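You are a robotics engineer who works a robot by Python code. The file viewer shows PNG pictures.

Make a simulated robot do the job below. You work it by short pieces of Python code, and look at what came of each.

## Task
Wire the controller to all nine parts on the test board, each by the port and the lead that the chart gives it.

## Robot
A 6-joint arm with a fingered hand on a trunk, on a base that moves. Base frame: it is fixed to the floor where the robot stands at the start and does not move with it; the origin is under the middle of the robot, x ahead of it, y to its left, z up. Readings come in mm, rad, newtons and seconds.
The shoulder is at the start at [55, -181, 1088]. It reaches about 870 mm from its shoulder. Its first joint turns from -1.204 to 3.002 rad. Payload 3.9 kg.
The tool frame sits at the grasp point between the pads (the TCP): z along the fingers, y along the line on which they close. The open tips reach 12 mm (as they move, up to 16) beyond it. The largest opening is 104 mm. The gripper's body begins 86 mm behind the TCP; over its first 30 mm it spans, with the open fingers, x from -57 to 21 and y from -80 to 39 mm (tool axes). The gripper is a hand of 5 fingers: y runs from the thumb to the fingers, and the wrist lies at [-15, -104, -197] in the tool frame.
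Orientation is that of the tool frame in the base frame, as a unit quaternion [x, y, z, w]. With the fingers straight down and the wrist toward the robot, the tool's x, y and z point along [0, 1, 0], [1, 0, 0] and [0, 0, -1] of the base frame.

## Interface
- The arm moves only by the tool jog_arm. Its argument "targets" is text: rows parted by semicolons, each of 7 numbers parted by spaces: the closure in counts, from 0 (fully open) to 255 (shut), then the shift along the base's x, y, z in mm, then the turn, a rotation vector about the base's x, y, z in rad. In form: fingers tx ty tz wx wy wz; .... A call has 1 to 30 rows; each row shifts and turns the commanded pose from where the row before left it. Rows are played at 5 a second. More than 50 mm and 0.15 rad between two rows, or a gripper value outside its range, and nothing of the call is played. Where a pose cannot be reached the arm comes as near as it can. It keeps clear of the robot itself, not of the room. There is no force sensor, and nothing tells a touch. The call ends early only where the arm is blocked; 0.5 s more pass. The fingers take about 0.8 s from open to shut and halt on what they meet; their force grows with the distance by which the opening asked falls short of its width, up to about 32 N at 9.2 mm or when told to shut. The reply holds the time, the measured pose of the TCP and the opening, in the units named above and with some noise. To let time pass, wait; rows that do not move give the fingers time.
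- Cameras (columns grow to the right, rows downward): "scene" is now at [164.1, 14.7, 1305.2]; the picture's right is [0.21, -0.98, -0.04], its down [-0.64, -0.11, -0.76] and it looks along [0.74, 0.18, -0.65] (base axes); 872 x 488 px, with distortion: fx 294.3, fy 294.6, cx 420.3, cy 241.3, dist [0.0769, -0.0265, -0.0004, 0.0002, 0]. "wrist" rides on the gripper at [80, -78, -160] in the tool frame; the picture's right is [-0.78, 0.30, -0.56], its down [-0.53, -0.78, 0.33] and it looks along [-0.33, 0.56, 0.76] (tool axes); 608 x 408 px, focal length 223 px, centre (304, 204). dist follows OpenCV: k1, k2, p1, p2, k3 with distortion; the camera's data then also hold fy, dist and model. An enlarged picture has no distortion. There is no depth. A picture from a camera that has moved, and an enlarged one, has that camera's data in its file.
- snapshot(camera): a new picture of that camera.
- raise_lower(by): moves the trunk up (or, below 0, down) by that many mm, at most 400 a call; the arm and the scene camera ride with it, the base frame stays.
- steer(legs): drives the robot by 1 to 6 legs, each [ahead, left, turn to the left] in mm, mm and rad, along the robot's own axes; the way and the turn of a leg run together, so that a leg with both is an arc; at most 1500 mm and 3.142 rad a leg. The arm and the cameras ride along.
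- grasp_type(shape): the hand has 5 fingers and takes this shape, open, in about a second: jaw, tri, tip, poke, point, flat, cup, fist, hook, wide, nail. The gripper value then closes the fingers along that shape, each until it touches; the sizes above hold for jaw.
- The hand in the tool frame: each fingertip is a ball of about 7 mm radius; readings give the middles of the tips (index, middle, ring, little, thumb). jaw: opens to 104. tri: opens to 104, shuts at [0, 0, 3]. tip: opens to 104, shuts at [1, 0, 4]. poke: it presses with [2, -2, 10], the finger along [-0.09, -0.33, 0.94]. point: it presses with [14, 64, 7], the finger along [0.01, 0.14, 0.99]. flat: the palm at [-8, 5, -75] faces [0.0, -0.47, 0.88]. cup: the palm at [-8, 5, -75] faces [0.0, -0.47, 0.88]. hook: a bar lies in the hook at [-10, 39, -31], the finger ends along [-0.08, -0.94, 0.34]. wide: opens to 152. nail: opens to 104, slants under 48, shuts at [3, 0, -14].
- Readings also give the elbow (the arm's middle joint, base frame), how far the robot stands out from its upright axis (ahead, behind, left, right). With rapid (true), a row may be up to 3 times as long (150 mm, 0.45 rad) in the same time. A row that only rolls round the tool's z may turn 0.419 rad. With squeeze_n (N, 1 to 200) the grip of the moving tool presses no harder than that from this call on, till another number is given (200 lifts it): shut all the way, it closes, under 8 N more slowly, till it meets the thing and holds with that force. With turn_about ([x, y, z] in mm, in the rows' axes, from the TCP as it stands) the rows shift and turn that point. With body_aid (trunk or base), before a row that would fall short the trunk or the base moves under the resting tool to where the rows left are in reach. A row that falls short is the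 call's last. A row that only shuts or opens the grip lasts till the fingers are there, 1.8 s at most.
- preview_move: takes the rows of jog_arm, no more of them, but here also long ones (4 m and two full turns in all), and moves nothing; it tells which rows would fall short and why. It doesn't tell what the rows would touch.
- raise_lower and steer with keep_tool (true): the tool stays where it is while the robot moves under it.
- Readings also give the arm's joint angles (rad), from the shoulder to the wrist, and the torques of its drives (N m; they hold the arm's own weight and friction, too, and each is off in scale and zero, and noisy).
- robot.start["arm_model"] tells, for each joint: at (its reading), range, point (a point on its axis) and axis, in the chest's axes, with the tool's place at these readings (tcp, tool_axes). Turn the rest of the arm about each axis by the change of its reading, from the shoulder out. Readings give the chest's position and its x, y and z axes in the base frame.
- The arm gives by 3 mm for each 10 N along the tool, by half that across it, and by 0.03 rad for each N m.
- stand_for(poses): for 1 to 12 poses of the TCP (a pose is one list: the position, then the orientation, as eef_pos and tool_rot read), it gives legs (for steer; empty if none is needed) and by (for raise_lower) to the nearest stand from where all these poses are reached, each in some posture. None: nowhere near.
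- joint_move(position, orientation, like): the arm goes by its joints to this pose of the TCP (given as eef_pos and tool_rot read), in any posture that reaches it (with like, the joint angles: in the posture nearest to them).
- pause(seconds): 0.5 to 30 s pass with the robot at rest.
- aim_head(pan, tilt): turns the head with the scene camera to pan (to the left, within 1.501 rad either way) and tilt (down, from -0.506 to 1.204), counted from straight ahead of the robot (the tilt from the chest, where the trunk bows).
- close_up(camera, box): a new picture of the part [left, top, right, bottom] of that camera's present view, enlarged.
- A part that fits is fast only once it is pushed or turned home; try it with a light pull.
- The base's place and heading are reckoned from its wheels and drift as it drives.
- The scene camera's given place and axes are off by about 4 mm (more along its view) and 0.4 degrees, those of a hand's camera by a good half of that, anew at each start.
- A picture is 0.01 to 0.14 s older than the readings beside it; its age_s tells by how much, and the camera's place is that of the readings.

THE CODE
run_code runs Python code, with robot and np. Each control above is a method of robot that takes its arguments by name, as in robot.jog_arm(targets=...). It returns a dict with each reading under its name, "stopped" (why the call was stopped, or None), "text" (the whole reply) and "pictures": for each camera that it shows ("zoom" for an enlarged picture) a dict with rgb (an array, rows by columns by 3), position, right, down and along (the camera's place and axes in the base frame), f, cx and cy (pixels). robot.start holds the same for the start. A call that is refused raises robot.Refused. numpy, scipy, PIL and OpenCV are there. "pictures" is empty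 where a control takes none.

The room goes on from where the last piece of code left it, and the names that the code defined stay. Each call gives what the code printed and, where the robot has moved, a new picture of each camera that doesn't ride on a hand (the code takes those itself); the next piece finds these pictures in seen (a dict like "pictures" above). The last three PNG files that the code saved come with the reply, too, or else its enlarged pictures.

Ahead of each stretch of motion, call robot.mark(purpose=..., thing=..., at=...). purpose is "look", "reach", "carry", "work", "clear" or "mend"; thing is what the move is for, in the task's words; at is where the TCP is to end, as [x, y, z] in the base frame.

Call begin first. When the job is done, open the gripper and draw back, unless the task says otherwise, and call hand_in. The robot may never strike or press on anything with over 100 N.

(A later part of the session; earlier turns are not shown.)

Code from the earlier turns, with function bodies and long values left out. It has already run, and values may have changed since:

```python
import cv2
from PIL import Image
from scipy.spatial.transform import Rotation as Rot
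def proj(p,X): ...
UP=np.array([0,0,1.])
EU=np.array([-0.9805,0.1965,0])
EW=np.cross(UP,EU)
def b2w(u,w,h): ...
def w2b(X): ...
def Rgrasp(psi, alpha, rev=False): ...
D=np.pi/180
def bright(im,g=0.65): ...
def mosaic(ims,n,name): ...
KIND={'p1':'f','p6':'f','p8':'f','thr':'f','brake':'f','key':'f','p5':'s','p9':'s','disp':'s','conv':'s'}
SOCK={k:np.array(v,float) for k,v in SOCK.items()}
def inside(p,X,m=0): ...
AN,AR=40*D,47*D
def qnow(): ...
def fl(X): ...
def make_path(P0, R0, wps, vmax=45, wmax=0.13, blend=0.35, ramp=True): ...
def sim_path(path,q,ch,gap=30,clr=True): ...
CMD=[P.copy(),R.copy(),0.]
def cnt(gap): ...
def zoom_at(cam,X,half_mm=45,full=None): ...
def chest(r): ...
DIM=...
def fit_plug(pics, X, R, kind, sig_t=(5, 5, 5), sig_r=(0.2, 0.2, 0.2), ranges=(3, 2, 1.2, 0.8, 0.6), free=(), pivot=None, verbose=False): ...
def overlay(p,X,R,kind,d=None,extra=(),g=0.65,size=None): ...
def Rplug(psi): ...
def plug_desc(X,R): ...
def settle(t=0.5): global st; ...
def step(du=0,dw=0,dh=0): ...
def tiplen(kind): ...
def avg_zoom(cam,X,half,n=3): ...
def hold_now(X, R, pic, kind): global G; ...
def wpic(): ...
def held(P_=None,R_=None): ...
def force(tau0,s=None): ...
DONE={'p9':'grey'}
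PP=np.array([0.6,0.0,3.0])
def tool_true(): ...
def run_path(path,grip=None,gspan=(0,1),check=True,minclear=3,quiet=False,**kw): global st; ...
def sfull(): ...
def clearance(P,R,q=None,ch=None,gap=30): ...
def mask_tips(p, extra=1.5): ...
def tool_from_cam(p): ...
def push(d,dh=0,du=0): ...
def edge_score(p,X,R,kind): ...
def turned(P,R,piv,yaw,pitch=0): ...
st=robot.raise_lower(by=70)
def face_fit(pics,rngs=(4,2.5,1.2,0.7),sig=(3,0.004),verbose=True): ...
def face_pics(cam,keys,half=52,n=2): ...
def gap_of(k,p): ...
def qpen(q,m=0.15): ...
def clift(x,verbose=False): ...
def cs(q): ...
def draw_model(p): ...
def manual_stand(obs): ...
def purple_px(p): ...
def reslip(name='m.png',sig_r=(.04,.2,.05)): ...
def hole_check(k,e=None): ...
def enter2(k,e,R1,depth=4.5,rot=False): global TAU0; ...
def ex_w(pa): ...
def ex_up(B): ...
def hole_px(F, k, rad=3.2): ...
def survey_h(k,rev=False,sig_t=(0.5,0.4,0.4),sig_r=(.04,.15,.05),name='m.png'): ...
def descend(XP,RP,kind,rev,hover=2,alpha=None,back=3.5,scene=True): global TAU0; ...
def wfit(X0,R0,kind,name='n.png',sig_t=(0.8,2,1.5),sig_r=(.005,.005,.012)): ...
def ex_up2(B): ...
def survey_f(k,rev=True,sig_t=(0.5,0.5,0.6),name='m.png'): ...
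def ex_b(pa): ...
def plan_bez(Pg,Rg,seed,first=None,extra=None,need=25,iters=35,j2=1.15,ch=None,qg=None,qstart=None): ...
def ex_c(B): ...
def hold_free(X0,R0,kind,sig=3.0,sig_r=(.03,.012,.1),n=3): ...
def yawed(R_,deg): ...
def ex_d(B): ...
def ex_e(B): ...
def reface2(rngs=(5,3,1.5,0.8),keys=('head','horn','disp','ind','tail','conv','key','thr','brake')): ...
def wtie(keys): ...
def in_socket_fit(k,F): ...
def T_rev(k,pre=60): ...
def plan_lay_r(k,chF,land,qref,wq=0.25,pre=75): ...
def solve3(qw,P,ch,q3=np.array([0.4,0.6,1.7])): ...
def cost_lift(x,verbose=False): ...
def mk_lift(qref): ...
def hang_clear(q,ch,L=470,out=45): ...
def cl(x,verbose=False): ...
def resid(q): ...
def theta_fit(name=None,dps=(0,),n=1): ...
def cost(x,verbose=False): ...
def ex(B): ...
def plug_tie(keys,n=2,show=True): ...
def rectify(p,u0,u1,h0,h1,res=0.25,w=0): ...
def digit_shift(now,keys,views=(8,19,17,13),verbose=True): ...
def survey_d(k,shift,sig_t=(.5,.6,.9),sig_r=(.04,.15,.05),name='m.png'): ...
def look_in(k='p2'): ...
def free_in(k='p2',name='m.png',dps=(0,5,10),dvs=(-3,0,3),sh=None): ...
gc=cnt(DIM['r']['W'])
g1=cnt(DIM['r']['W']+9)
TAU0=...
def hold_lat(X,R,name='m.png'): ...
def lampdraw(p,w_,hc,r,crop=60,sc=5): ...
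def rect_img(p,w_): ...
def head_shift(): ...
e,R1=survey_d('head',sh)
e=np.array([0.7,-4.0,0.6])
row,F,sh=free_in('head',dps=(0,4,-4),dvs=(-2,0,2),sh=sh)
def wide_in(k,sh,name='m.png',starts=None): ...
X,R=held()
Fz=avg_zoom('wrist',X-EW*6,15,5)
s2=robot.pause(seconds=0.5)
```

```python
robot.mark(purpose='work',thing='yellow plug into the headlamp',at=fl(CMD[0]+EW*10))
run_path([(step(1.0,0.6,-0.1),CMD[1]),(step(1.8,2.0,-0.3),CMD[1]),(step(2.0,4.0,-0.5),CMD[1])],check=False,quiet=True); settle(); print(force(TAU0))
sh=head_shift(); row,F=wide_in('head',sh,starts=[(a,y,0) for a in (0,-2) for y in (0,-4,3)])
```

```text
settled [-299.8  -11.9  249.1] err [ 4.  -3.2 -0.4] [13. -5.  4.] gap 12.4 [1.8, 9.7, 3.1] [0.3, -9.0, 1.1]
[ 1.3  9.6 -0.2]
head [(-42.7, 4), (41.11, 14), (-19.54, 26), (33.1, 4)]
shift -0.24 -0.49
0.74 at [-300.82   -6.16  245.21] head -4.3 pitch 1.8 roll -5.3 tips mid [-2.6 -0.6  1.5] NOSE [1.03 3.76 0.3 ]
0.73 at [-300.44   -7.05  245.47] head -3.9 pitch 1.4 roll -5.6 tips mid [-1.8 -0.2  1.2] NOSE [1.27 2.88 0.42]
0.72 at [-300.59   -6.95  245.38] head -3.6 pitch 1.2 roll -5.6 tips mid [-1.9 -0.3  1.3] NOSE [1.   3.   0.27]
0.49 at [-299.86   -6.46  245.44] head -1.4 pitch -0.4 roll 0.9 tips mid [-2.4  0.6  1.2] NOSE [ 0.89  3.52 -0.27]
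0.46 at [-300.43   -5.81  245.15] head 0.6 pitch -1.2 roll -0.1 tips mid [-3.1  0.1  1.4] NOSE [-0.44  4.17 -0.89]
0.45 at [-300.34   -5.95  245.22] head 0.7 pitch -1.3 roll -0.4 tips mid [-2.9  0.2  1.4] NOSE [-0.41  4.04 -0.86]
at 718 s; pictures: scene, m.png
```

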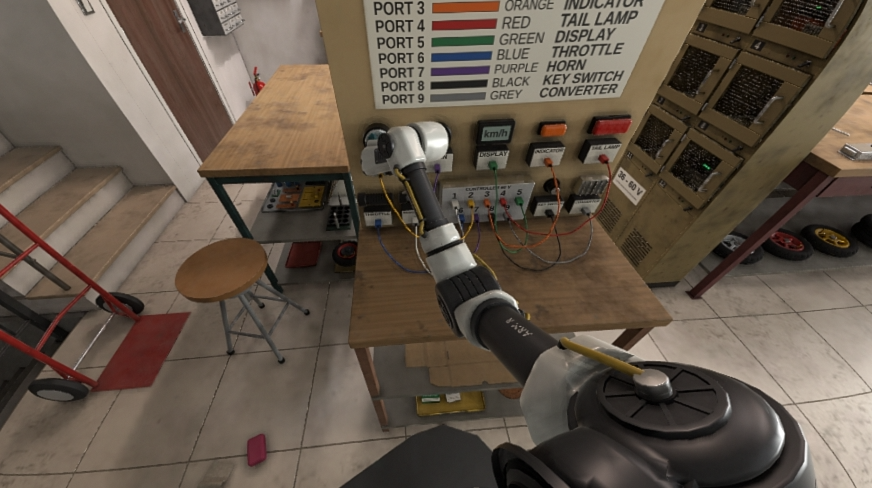

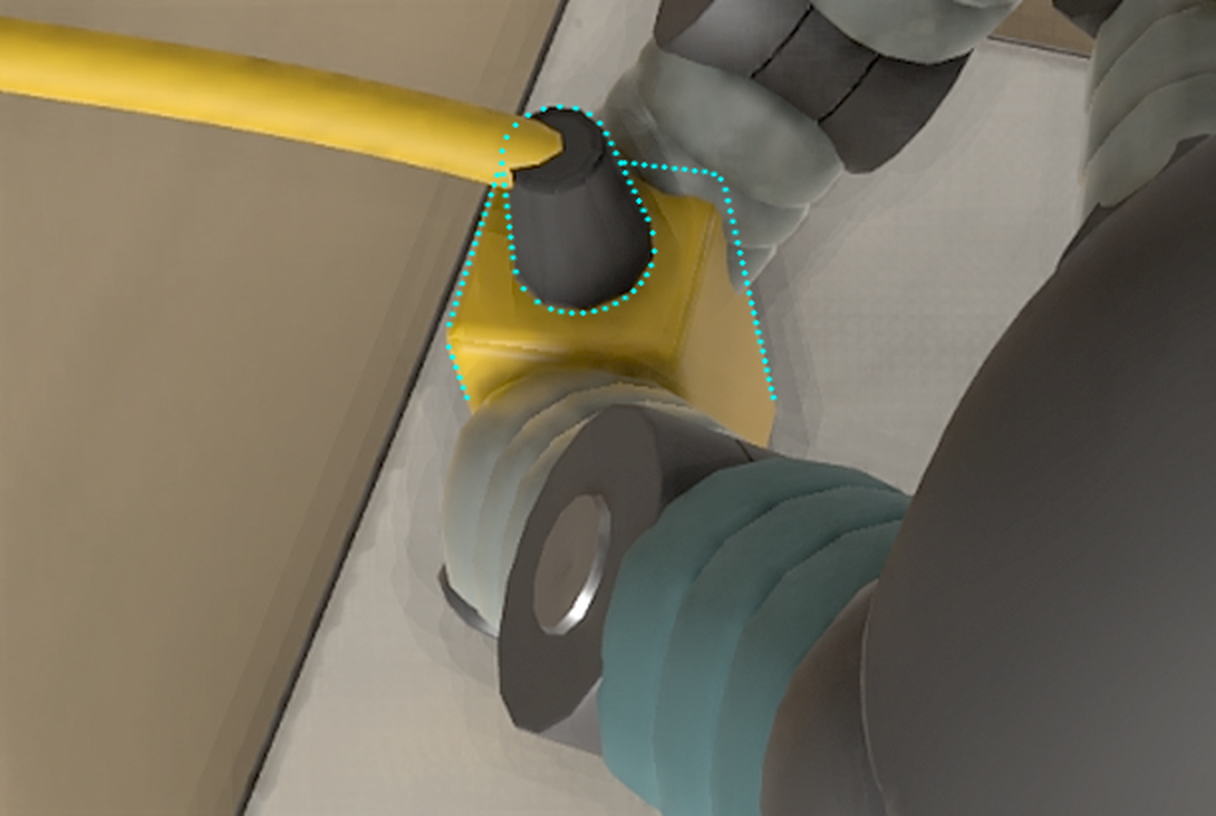

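```python
P_,R_=tool_true(); print([(round(c_[0]),)+c_[1:] for c_ in clearance(P_,R_,qnow(),chest(st),14)[:4]])
def push_rot(du,dw,dh,pitch,n=4,prof=None):
    piv=CMD[0]+CMD[1]@PP; pa=[]
    for i in range(n):
        t_=(i+1)/n; tu=min(1,t_*1.6); P1,R1_=turned(CMD[0],CMD[1],piv,0,pitch*D*t_); pa.append((P1+EU*du*tu+EW*dw*t_+UP*dh*tu,R1_))
    run_path(pa,check=False,quiet=True); settle(); F_=force(TAU0); print('force',F_); return F_
F_=push_rot(2.4,4.0,0.3,4)
X,R=held(); piv=tool_from_cam(wpic()); piv=piv[0]+piv[1]@PP; Rd=Rot.from_rotvec(-EU*4*D).as_matrix(); hold_now(piv+Rd@(X-piv),Rd@R,wpic(),'r')
sh=head_shift(); row,F=wide_in('head',sh,starts=[(a,y,0) for a in (0,-2) for y in (0,-4,3)])
```

```text
[(5, 'ring', 'lamp'), (6, 'lit', 'lamp'), (12, 'itip', 'up'), (12, 'ring', 'up')]
settled [-298.5  -10.1  248.4] err [ 2.9 -5.3 -1.3] [16. -0.  4.] gap 12.9 [1.8, 9.7, 3.1] [2.6, -10.2, 0.8]
force [ 3.9 12.8 -0.5]
head [(-39.77, 7), (40.62, 15), (-19.13, 25), (33.55, 2)]
shift 0.1 -0.08
0.85 at [-299.94   -4.88  244.86] head -1.9 pitch 4.8 roll -1.4 tips mid [-2.6 -1.2  1.5] NOSE [0.67 5.03 0.71]
0.81 at [-299.47   -5.83  245.11] head -1.8 pitch 4.6 roll -1.5 tips mid [-1.7 -0.7  1.2] NOSE [1.08 4.08 0.86]
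0.8 at [-299.63   -5.56  245.02] head -1.7 pitch 4.6 roll -1.5 tips mid [-2.  -0.9  1.3] NOSE [0.9  4.35 0.78]
0.8 at [-299.76   -5.36  244.96] head -1.6 pitch 4.5 roll -1.4 tips mid [-2.2 -1.   1.4] NOSE [0.72 4.55 0.71]
0.43 at [-298.97   -3.77  245.34] head 1.6 pitch 3.2 roll 1.5 tips mid [-3.8  0.   1.1] NOSE [0.29 6.18 0.6 ]
0.41 at [-298.87   -3.88  245.41] head 1.2 pitch 3.4 roll 1.0 tips mid [-3.7  0.1  1. ] NOSE [0.56 6.07 0.73]
at 720 s; pictures: scene, m.png
```

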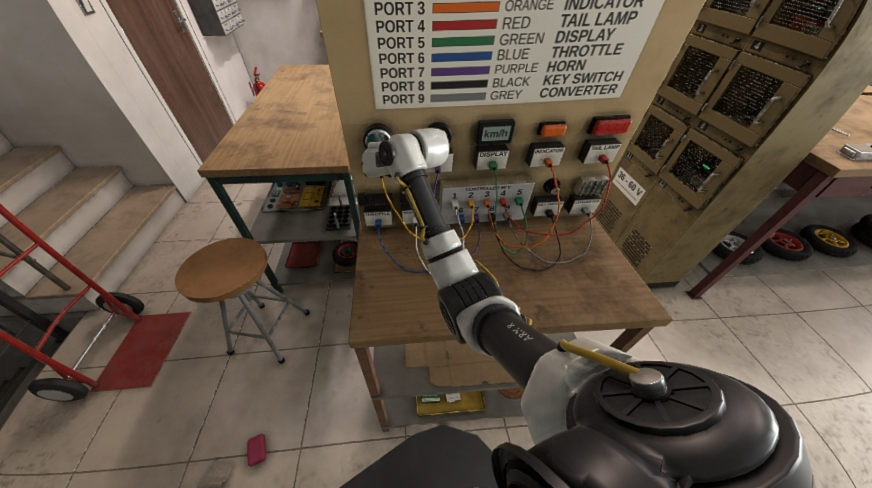

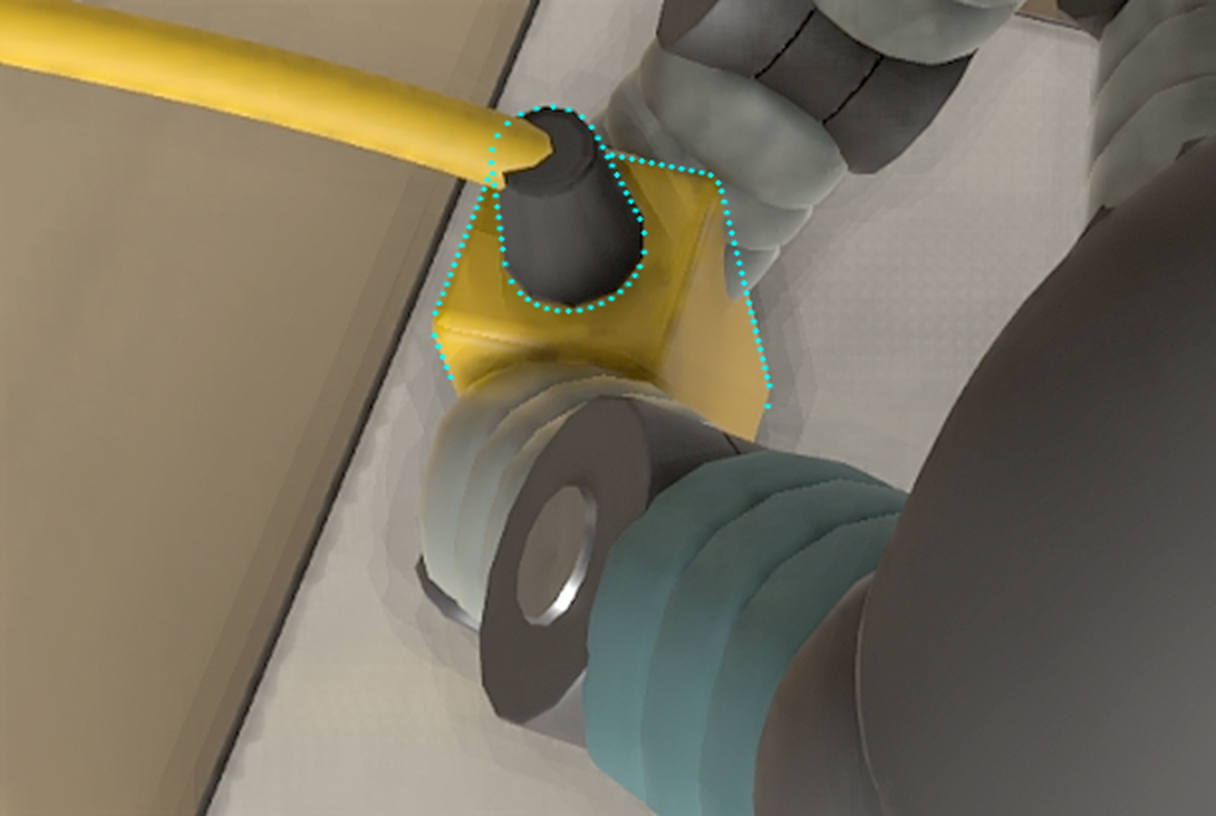

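```python
hold_now(row[1],row[2],F,'r')
F_=push_rot(0,2.5,2.8,0,n=3)
sh=head_shift(); row,F=wide_in('head',sh,starts=[(a,y,p) for a in (0,1.5) for y in (0,3) for p in (0,4)])
```

```text
settled [-297.7   -5.   251.4] err [ 3.8 -2.7 -1.1] [16.  2.  3.] gap 12.4 [2.6, 9.1, 2.8] [2.6, -10.2, 0.8]
force [ 3.6 10.5  1. ]
head [(-38.9, 5), (41.6, 16), (-19.1, 25), (36.0, 2)]
shift 0.99 -0.05
0.86 at [-298.9    -0.89  246.42] head -0.7 pitch 0.2 roll 0.3 tips mid [-3.3 -1.7  1.7] NOSE [0.33 9.11 0.49]
0.86 at [-299.08   -0.4   246.31] head -0.9 pitch 0.4 roll 0.3 tips mid [-3.8 -1.9  1.8] NOSE [0.25 9.59 0.46]
0.86 at [-299.1    -0.44  246.31] head -0.7 pitch 0.3 roll 0.4 tips mid [-3.8 -1.9  1.8] NOSE [0.16 9.56 0.41]
0.86 at [-298.87   -0.88  246.43] head -0.8 pitch 0.3 roll 0.2 tips mid [-3.3 -1.7  1.7] NOSE [0.41 9.11 0.54]
0.86 at [-298.87   -0.89  246.43] head -0.7 pitch 0.3 roll 0.2 tips mid [-3.3 -1.7  1.7] NOSE [0.39 9.1  0.52]
0.86 at [-299.09   -0.43  246.31] head -0.8 pitch 0.4 roll 0.4 tips mid [-3.8 -1.9  1.8] NOSE [0.22 9.56 0.44]
at 721 s; pictures: scene, m.png
```

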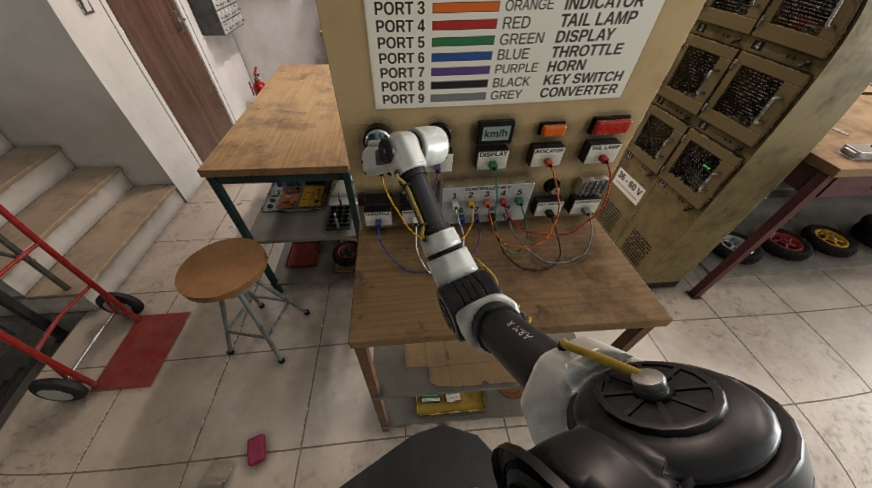

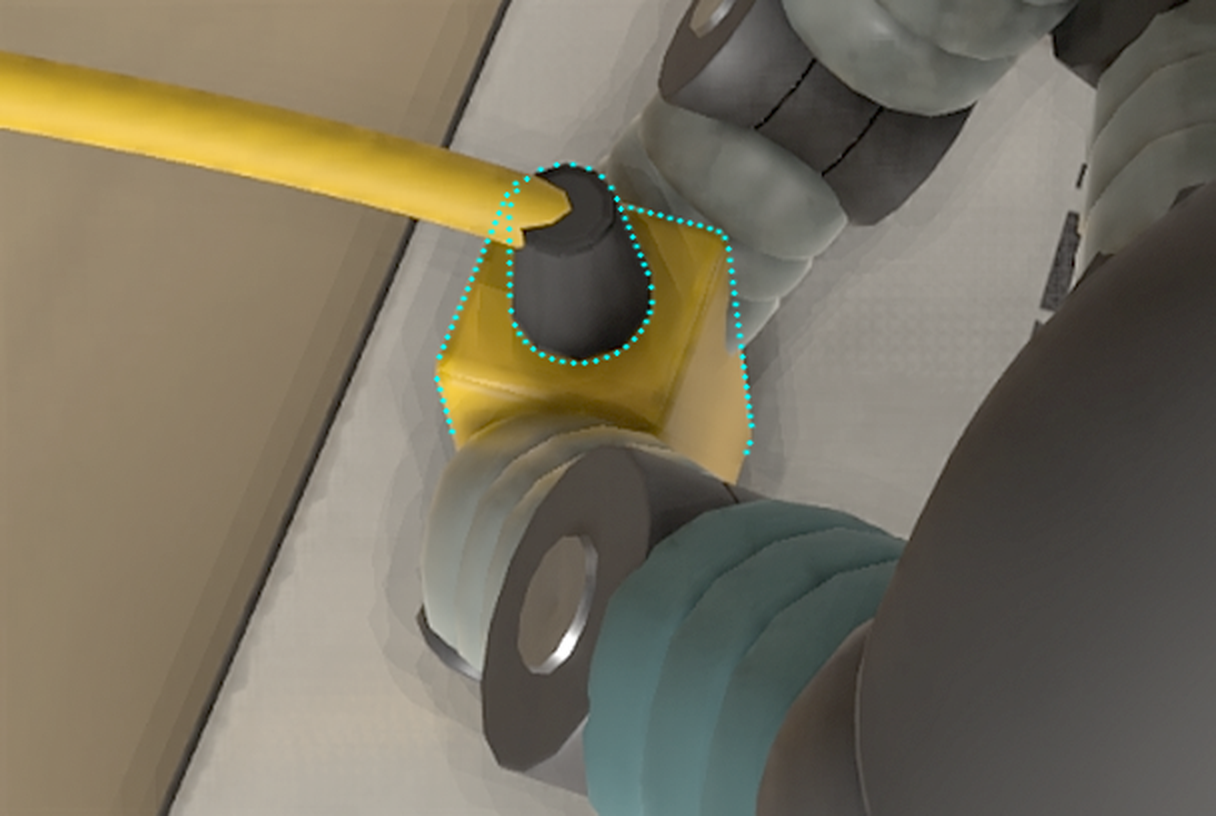

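```python
hold_now(row[1],row[2],F,'r')
P_,R_=tool_true(); print([(round(c_[0]),)+c_[1:] for c_ in clearance(P_,R_,qnow(),chest(st),14)[:4]])
robot.mark(purpose='work',thing='yellow plug in the headlamp, pressed home and tried with a light pull',at=fl(CMD[0]))
F_=push(3.8,-0.3,0); sh=head_shift(); rowA,FA=wide_in('head',sh,name='n.png',starts=[(0,0,0),(-1,0,0)])
F_=push(-(F_[1]+3.0)/1.75,-0.5,-2.2); sh=head_shift(); rowB,FB=wide_in('head',sh,starts=[(0,0,0),(1,0,0)])
```

```text
[(2, 'ring', 'lamp'), (4, 'lit', 'lamp'), (6, 'itip', 'up'), (7, 'ttip', 'up')]
settled [-296.3   -5.6  250.3] err [ 5.1 -7.1 -1.9] [19.  2.  3.] gap 12.5 [2.6, 9.1, 2.8] [2.6, -10.2, 0.8]
force [ 3.2 15.5  1. ]
head [(-38.8, 7), (41.88, 13), (-20.22, 24), (31.85, 2)]
shift 1.28 -1.17
0.85 at [-298.65   -0.68  245.27] head -0.1 pitch 0.0 roll 0.4 tips mid [-2.7 -1.8  1.9] NOSE [0.08 9.31 0.38]
0.85 at [-298.79   -0.35  245.19] head -0.1 pitch 0.1 roll 0.4 tips mid [-3. -2.  2.] NOSE [-0.05  9.64  0.32]
settled [-296.6   -8.1  250.3] err [ 7.1  1.1 -1.4] [16.  1.  0.] gap 12.3 [1.4, 8.5, 3.0] [-0.4, -10.7, 2.1]
force [ 1.3 -2.   2.2]
head [(-39.44, 5), (41.21, 18), (-19.4, 26), (33.5, 3)]
shift 0.56 -0.35
0.78 at [-299.02   -0.76  246.2 ] head 0.6 pitch 0.2 roll -1.4 tips mid [-3.6 -2.2  1.9] NOSE [0.18 9.23 0.57]
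0.78 at [-298.84   -1.33  246.33] head 0.7 pitch 0.1 roll -1.7 tips mid [-3.1 -2.1  1.8] NOSE [0.29 8.66 0.66]
at 724 s; pictures: scene, n.png, m.png
```

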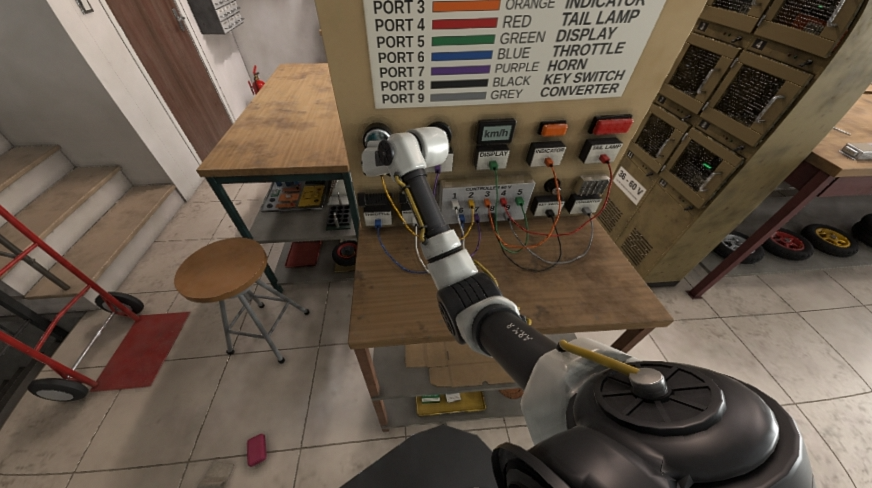

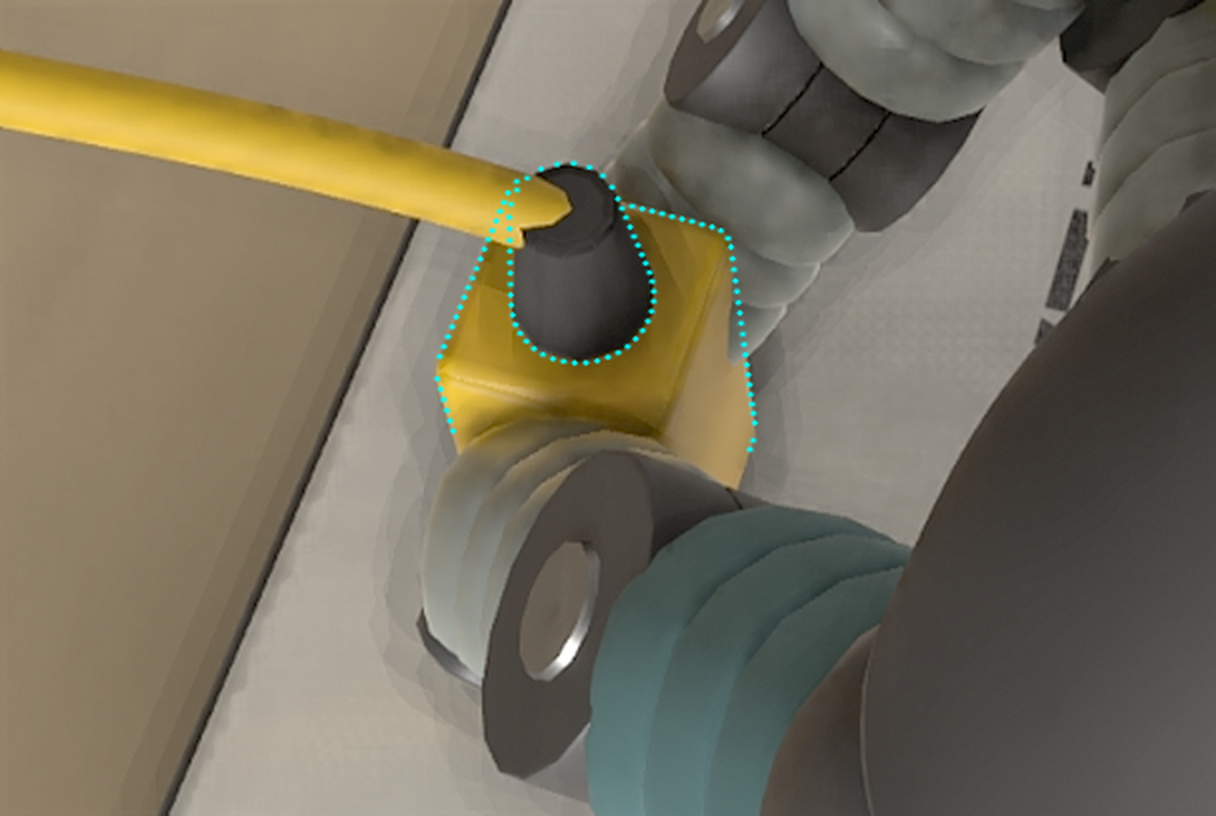

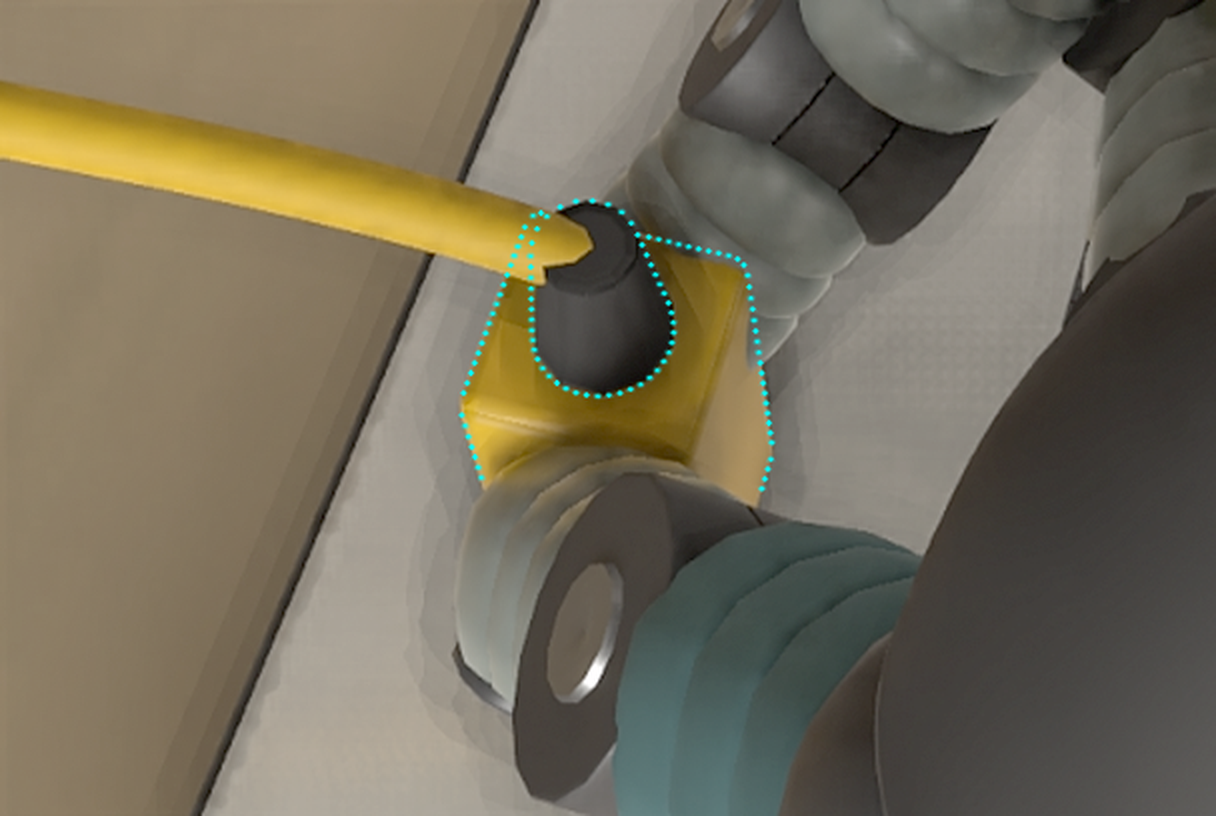

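```python
c=SOCK['head']; Rr=Rgrasp(0,AR,True); Pf=b2w(-150,-320,150)
first=[(step(0,0.8,0),CMD[1])]*3
tail=make_path(step(0,0.8,0),CMD[1],[(step(0,-40,8),CMD[1]),(step(25,-150,10),CMD[1]),(Pf,Rr)],vmax=38,blend=0.45)
pa=first+tail; s=sim_path(pa,qnow(),chest(st)); print(s['ok'],s['margin'],s['clear'],s['Q'][:,1].max(),s['Q'][-1].round(2))
if s['ok'] and s['margin']>0.05:
    robot.mark(purpose='clear',thing='yellow plug in the headlamp',at=fl(Pf))
    run_path(pa,grip=[gc+14,gc-8,g1,g1,g1,g1]+list(np.linspace(g1,cnt(70),len(pa)-6)),check=False); settle()
    DONE['head']='yellow'
    full=sfull(); Image.fromarray(bright(full['rgb'],0.8)).resize((1744,976),Image.LANCZOS).save('a.png')
```

```text
False 0.030303434486155467 (6.501501816471485, 'ring', 'lamp') 0.8425147749604569 [-0.36  0.84  2.48  0.45 -0.9  -0.67]
at 724 s; pictures: none, as the robot has not moved
```

```python
for tgt in [(-170,-280,150),(-160,-260,150),(-170,-260,170)]:
    Pf=b2w(*tgt)
    tail=make_path(step(0,0.8,0),CMD[1],[(step(0,-40,8),CMD[1]),(step(25,-140,5),CMD[1]),(Pf,Rr)],vmax=38,blend=0.45)
    pa=first+tail; s=sim_path(pa,qnow(),chest(st)); print(tgt,s['ok'],round(s['margin'],2),s['clear'],s['Q'][:,1].max(),s['Q'][-1].round(2))
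    if s['ok'] and s['margin']>0.1: break
if s['ok'] and s['margin']>0.1:
    robot.mark(purpose='clear',thing='yellow plug in the headlamp',at=fl(Pf))
    run_path(pa,grip=[gc+14,gc-8,g1,g1,g1,g1]+list(np.linspace(g1,cnt(80),len(pa)-6)),check=False); settle()
    DONE['head']='yellow'
    full=sfull(); Image.fromarray(bright(full['rgb'],0.8)).resize((1744,976),Image.LANCZOS).save('a.png')
```

```text
(-170, -280, 150) True 0.09 (6.501501816471485, 'ring', 'lamp') 0.9787714975959027 [-0.53  0.98  2.42  0.35 -0.67 -0.52]
(-160, -260, 150) True 0.15 (6.501501816471485, 'ring', 'lamp') 1.1152116969558223 [-0.55  1.12  2.34  0.32 -0.56 -0.39]
t 728.8 q [-0.65  1.29  2.29  0.11 -0.44 -0.06]
settled [-153.1 -260.2  149.6] err [ 6.9 -0.2 -0.4] [10.  2.  0.] gap 80.1 [-0.1, 47.6, 3.7] [0.3, -48.2, 3.1]
at 729 s; pictures: scene, a.png
```

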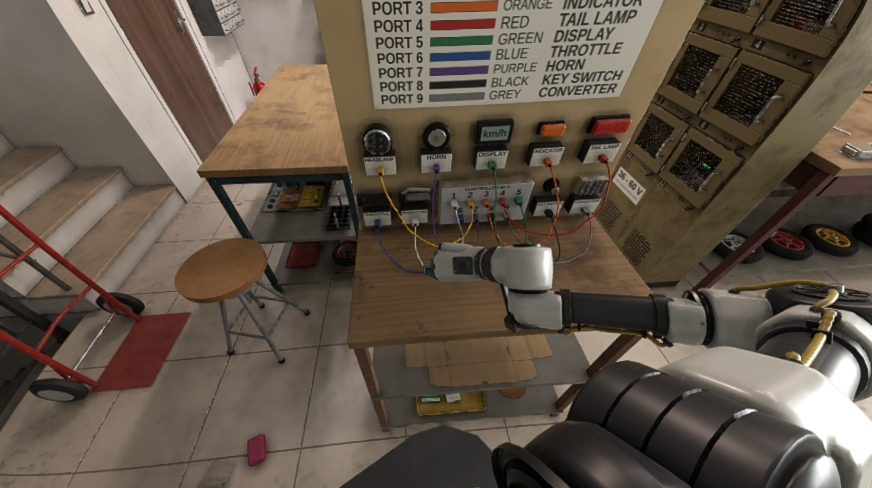

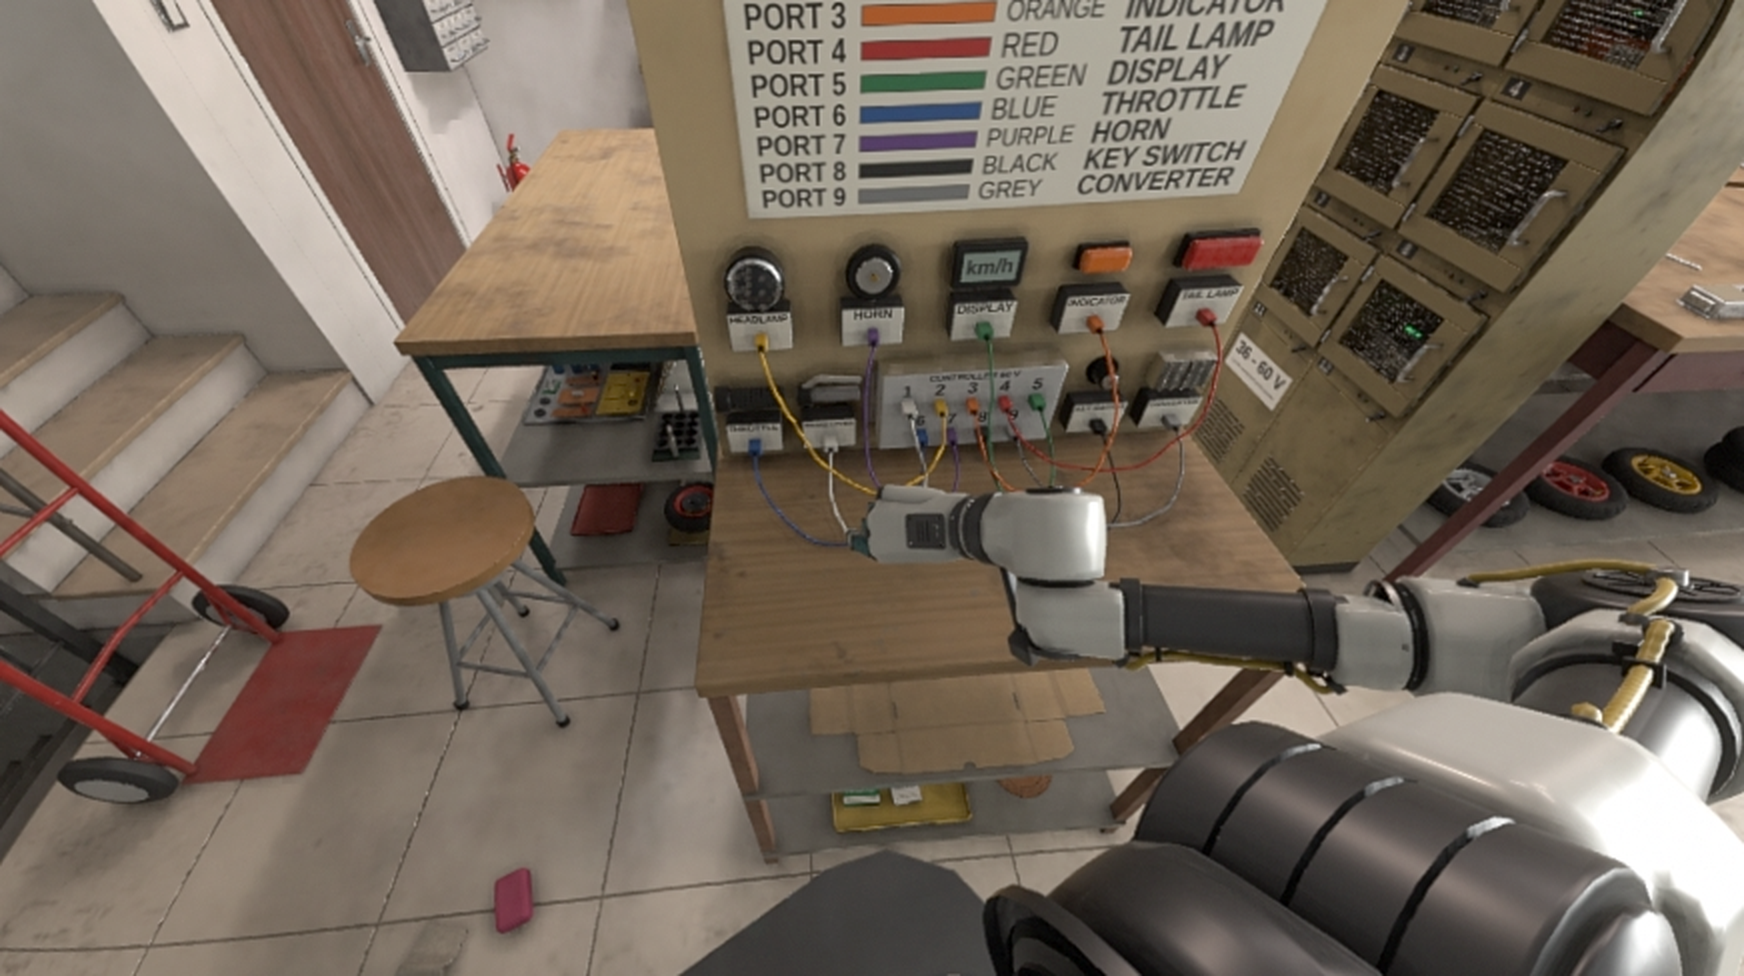

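```python
FP=face_pics('scene',('head','horn','disp','ind','tail','conv','key','thr','brake'),half=56,n=2); fx,m,n_=face_fit(FP,rngs=(3,1.5,0.8),sig=(4,0.006))
order=['head','horn','disp','ind','tail','thr','brake','key','conv','p1','p2','p3','p4','p5','p6','p7','p8','p9']; raws=[]; PICS={}
for k in order:
    X0=b2w(*SOCK[k])-EW*13; p=fx(avg_zoom('scene',X0,30,3)); PICS[k]=p; gap_of(k,p)
    im=bright(p['rgb'],0.7); uv=proj(p,X0); H_,W_=im.shape[:2]; r_=int(0.40*H_); x_,y_=int(uv[0]),int(uv[1])
    im=cv2.resize(np.ascontiguousarray(im[max(0,y_-r_):y_+r_,max(0,x_-r_):x_+r_]),(320,320),interpolation=cv2.INTER_CUBIC); cv2.putText(im,k,(6,22),0,0.7,(0,255,255),2); raws.append(im)
mosaic(raws,6,'m.png')
```

```text
faces {'head': 59, 'horn': 64, 'disp': 62, 'ind': 63, 'tail': 63, 'conv': 63, 'key': 58, 'thr': 63, 'brake': 62} inliers 551 / 557 m [-0.3  0.6  1. ] [ 0.8 -0.4 -0.6]
SEAT head  gap -0.22 at [-299.74   -0.77  246.07] head -0.2 pitch -0.8 roll -2.8 [0.79]
SEAT horn  gap 0.16 at [-150.3    -1.16  245.99] head -2.3 pitch -0.3 roll 0.8 [0.64]
SEAT disp  gap 0.05 at [ -0.01  -1.09 246.  ] head -0.6 pitch -0.7 roll -0.4 [0.8]
SEAT ind   gap 1.0 at [150.13  -1.99 246.22] head 0.6 pitch 0.7 roll -2.4 [0.79]
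SEAT tail  gap 0.99 at [299.83  -1.98 246.02] head -0.5 pitch 0.9 roll -2.5 [0.78]
SEAT thr   gap 0.36 at [-327.78   -1.44   63.19] head 0.2 pitch -0.0 roll -2.4 [0.81]
SEAT brake gap 1.04 at [-211.87   -2.12   63.22] head 0.6 pitch 2.4 roll 2.1 [0.78]
SEAT key   gap 0.47 at [211.94  -1.55  63.15] head -1.1 pitch -0.9 roll -0.1 [0.72]
SEAT conv  gap 0.51 at [327.62  -1.59  62.87] head -0.7 pitch 0.9 roll 1.1 [0.5]
SEAT p1    gap 0.6 at [-95.45 -13.6  129.31] head 2.0 pitch 0.3 roll -0.0 [0.8]
SEAT p2    gap 0.31 at [-47.9  -13.26 129.17] head 0.2 pitch -0.2 roll 0.4 [0.8]
SEAT p3    gap 0.68 at [ -0.07 -13.63 129.1 ] head -0.0 pitch 0.9 roll -2.2 [0.8]
SEAT p4    gap 0.84 at [ 47.93 -13.79 129.12] head -0.2 pitch 0.5 roll -0.2 [0.81]
SEAT p5    gap 0.68 at [ 96.09 -13.68 129.19] head -0.6 pitch -0.7 roll 0.5 [0.78]
SEAT p6    gap 0.4 at [-71.73 -13.4   73.22] head 0.1 pitch -0.1 roll 1.1 [0.73]
SEAT p7    gap 1.43 at [-24.12 -14.38  73.07] head -0.2 pitch 1.2 roll -4.6 [0.68]
SEAT p8    gap 0.91 at [ 23.83 -13.91  73.07] head -0.4 pitch 0.0 roll -0.2 [0.51]
SEAT p9    gap 0.57 at [ 72.07 -13.57  73.21] head -0.2 pitch -0.1 roll -0.8 [0.59]
at 729 s; pictures: m.png
```

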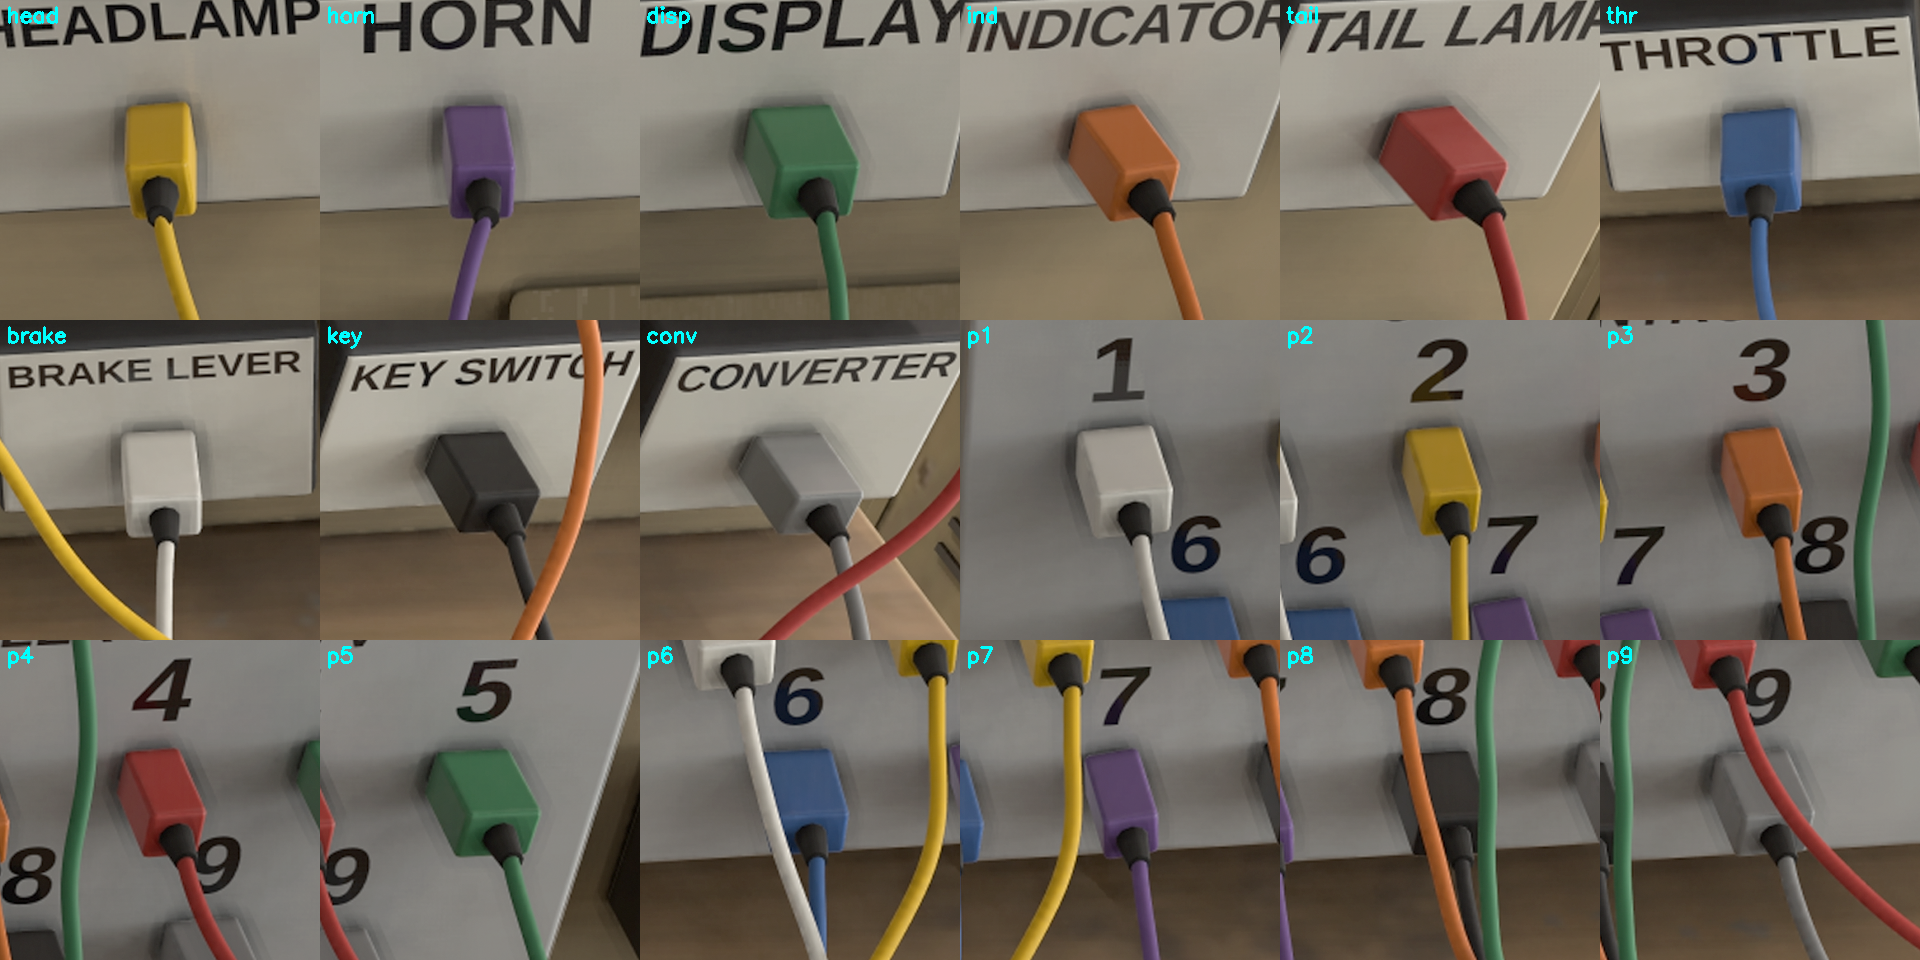

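```python
W=wpic(); print(w2b(W['position']).round())
def digit_tied(cam,k,half=30,n=4,digs=None):
    c=b2w(*SOCK[k]); Zc=avg_zoom(cam,b2w(-25,0,118),85,3); now=rectify(Zc,-120,70,55,180,0.35)
    ds=digit_shift(now,digs or ['1','2','3','4','6','7','8'],views=(8,19,17),verbose=False); sh=np.median(ds,0); print(cam,'digits',len(ds),sh.round(2),ds.std(0).round(2))
    def g(p): q=dict(p); q['position']=p['position']-EU*sh[0]-UP*sh[1]; return q
    return g,now
gs,n1=digit_tied('scene','p7'); gw,n2=digit_tied('wrist','p7')
ims=[]
for k in ('p1','p2','p3','p4','p6','p7','p8'):
    kind=KIND[k]; X0=b2w(*SOCK[k])-EW*DIM[kind]['L']/2
    pics=[gs(avg_zoom('scene',X0,30,4))]
    if inside(W,X0[None],15): pics.append(gw(avg_zoom('wrist',X0,30,4)))
    old=dict(DIM[kind]); DIM[kind].update(nl=0.01,cl=0.005)
    try:
        X,R,inf=fit_plug(pics,X0,Rplug(0),kind,sig_t=(3,0.5,0.5),sig_r=(.05,.04,.04),ranges=(2.5,1.5,1,.7,.5,.4))
        if k in('p2','p7','p6'): ims+=[cv2.resize(overlay(p,X,R,kind,g=0.6),(608,408)) for p in pics]
    finally: DIM[kind]=old
    print(k,'front',(w2b(X+R[:,0]*old['L']/2)-SOCK[k]).round(2),plug_desc(X,R),inf['inl'])
mosaic(ims,2,'m.png'); mosaic([bright(n1,0.7),bright(n2,0.7),bright(W['rgb'],0.7)],3,'n.png')
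```

```text
[ -73. -433.  204.]
scene digits 7 [0.41 0.04] [0.06 0.04]
wrist digits 4 [ 0.41 -0.72] [0.03 0.1 ]
p1 front [-0.03 -1.01  0.21] at [-95.78 -14.01 129.09] head 0.8 pitch 1.2 roll -1.6 [0.62, 0.76]
p2 front [-0.58 -0.88  0.09] at [-48.42 -13.83 129.16] head 0.5 pitch 0.3 roll -0.2 [0.79, 0.73]
p3 front [-0.55 -0.91 -0.08] at [ -0.55 -13.86 128.87] head -0.0 pitch 0.9 roll -2.7 [0.8]
p4 front [-0.45 -0.98 -0.18] at [ 47.47 -13.93 128.85] head -0.2 pitch 0.5 roll -0.2 [0.81]
p6 front [-0.3  -0.65 -0.09] at [-72.16 -13.65  73.  ] head 0.4 pitch 0.3 roll 0.9 [0.72, 0.65]
p7 front [-0.43 -1.13 -0.2 ] at [-24.4  -14.08  72.51] head 0.0 pitch 2.0 roll -6.1 [0.7, 0.72]
p8 front [-0.49 -1.07 -0.27] at [ 23.4  -14.07  72.84] head -0.4 pitch 0.2 roll 0.0 [0.51]
at 729 s; pictures: m.png, n.png
```

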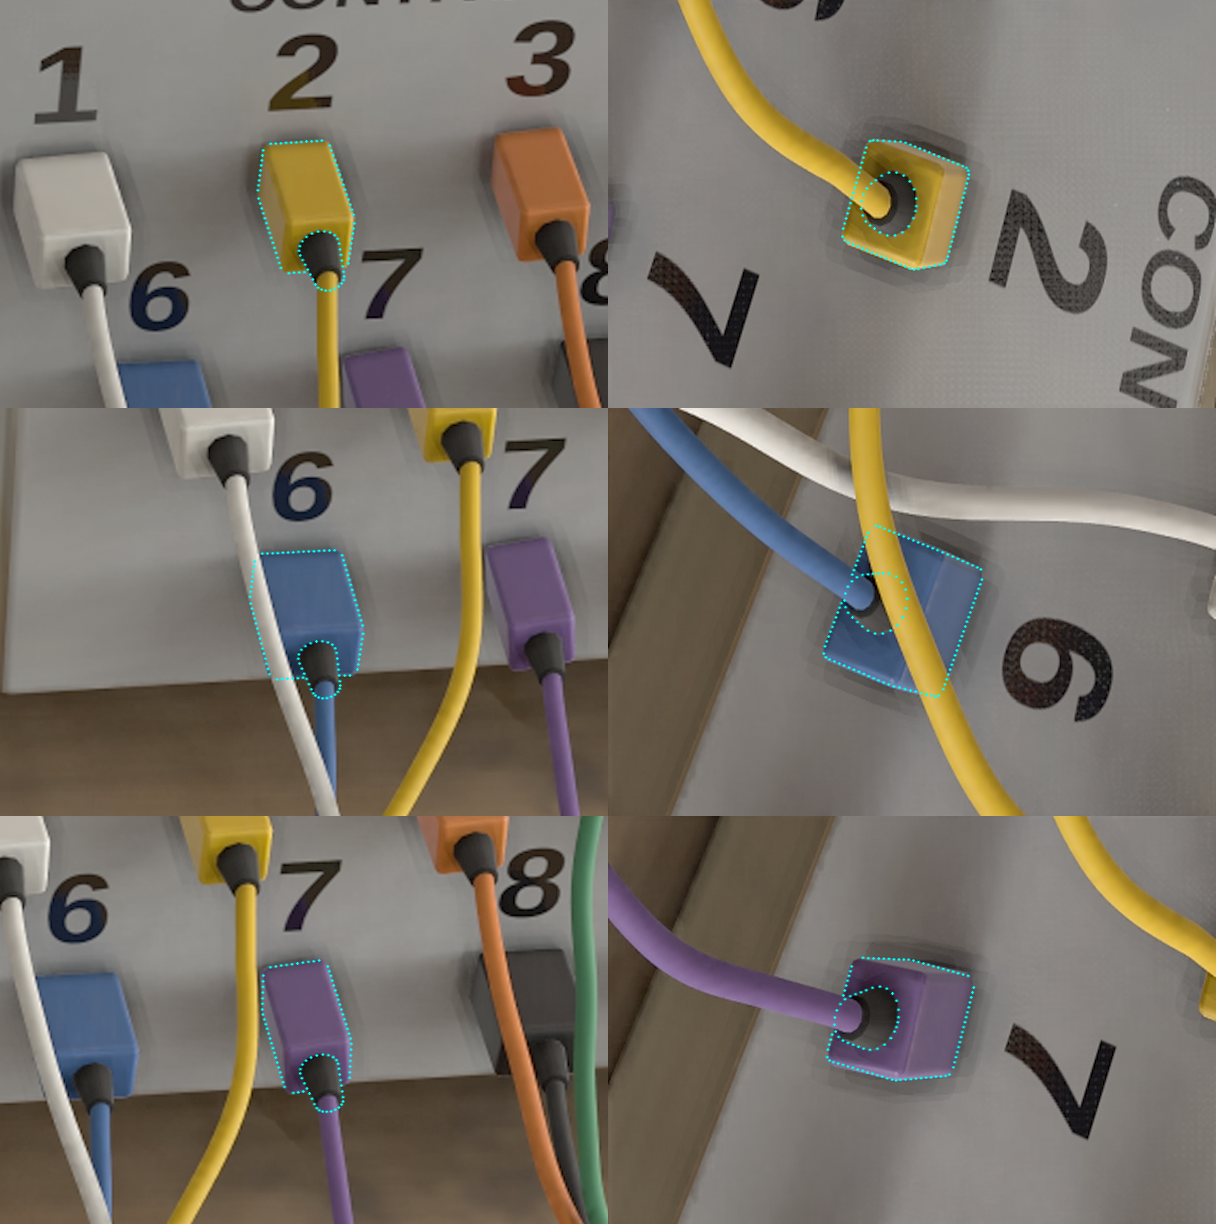

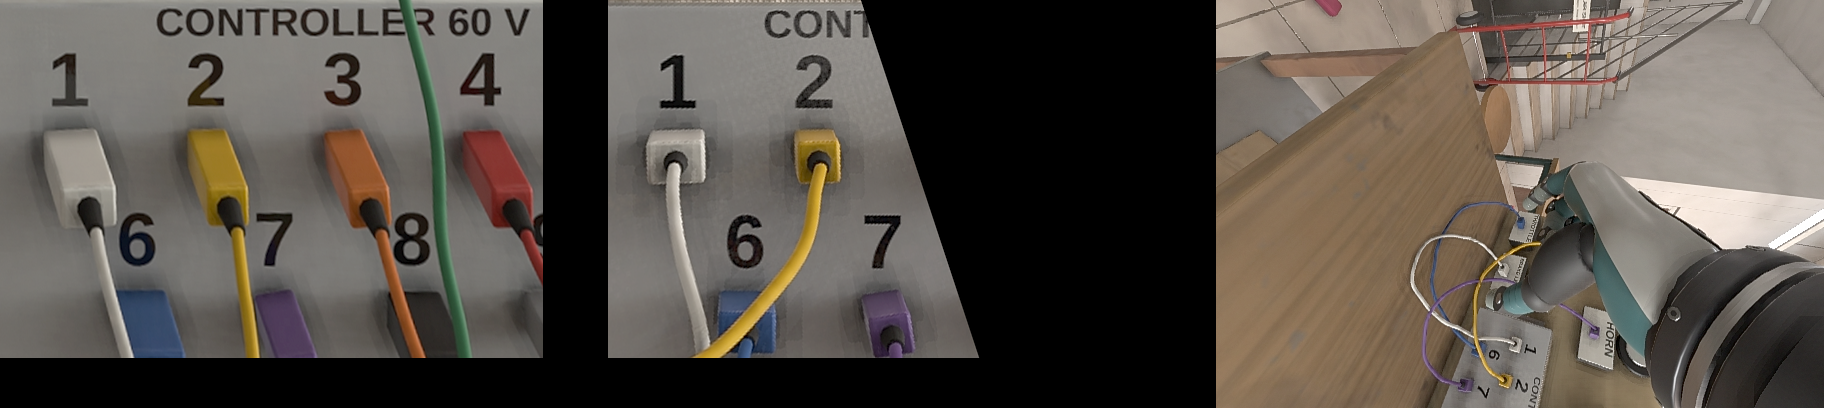

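```python
FPw=face_pics('wrist',('thr','brake','horn','head'),half=56,n=2); fw_,m,n_=face_fit(FPw,rngs=(3,1.5,0.8),sig=(3,0.005))
ims=[]
for k in ('thr','brake','horn'):
    X0=b2w(*SOCK[k])-EW*13; pw=fw_(avg_zoom('wrist',X0,30,4)); gap_of(k,[PICS[k],pw]); ims.append(bright(pw['rgb'],0.7))
mosaic(ims,3,'n.png')
z=zoom_at('scene',b2w(0,-40,170),260); Image.fromarray(bright(z['rgb'],0.75)).resize((1744,976),Image.LANCZOS).save('a.png')
```

```text
faces {'thr': 64, 'brake': 37, 'horn': 58} inliers 156 / 159 m [-1.   0.5  1.7] [ 0.6  0.1 -1.8]
SEAT thr   gap 0.83 at [-327.69   -1.92   63.74] head 0.2 pitch 0.1 roll -2.1 [0.81, 0.76]
SEAT brake gap 1.18 at [-211.84   -2.27   63.43] head 0.5 pitch 2.0 roll 2.0 [0.77, 0.61]
SEAT horn  gap 0.99 at [-150.45   -1.98  246.49] head -2.2 pitch -0.4 roll 0.6 [0.69, 0.78]
at 729 s; pictures: n.png, a.png
```

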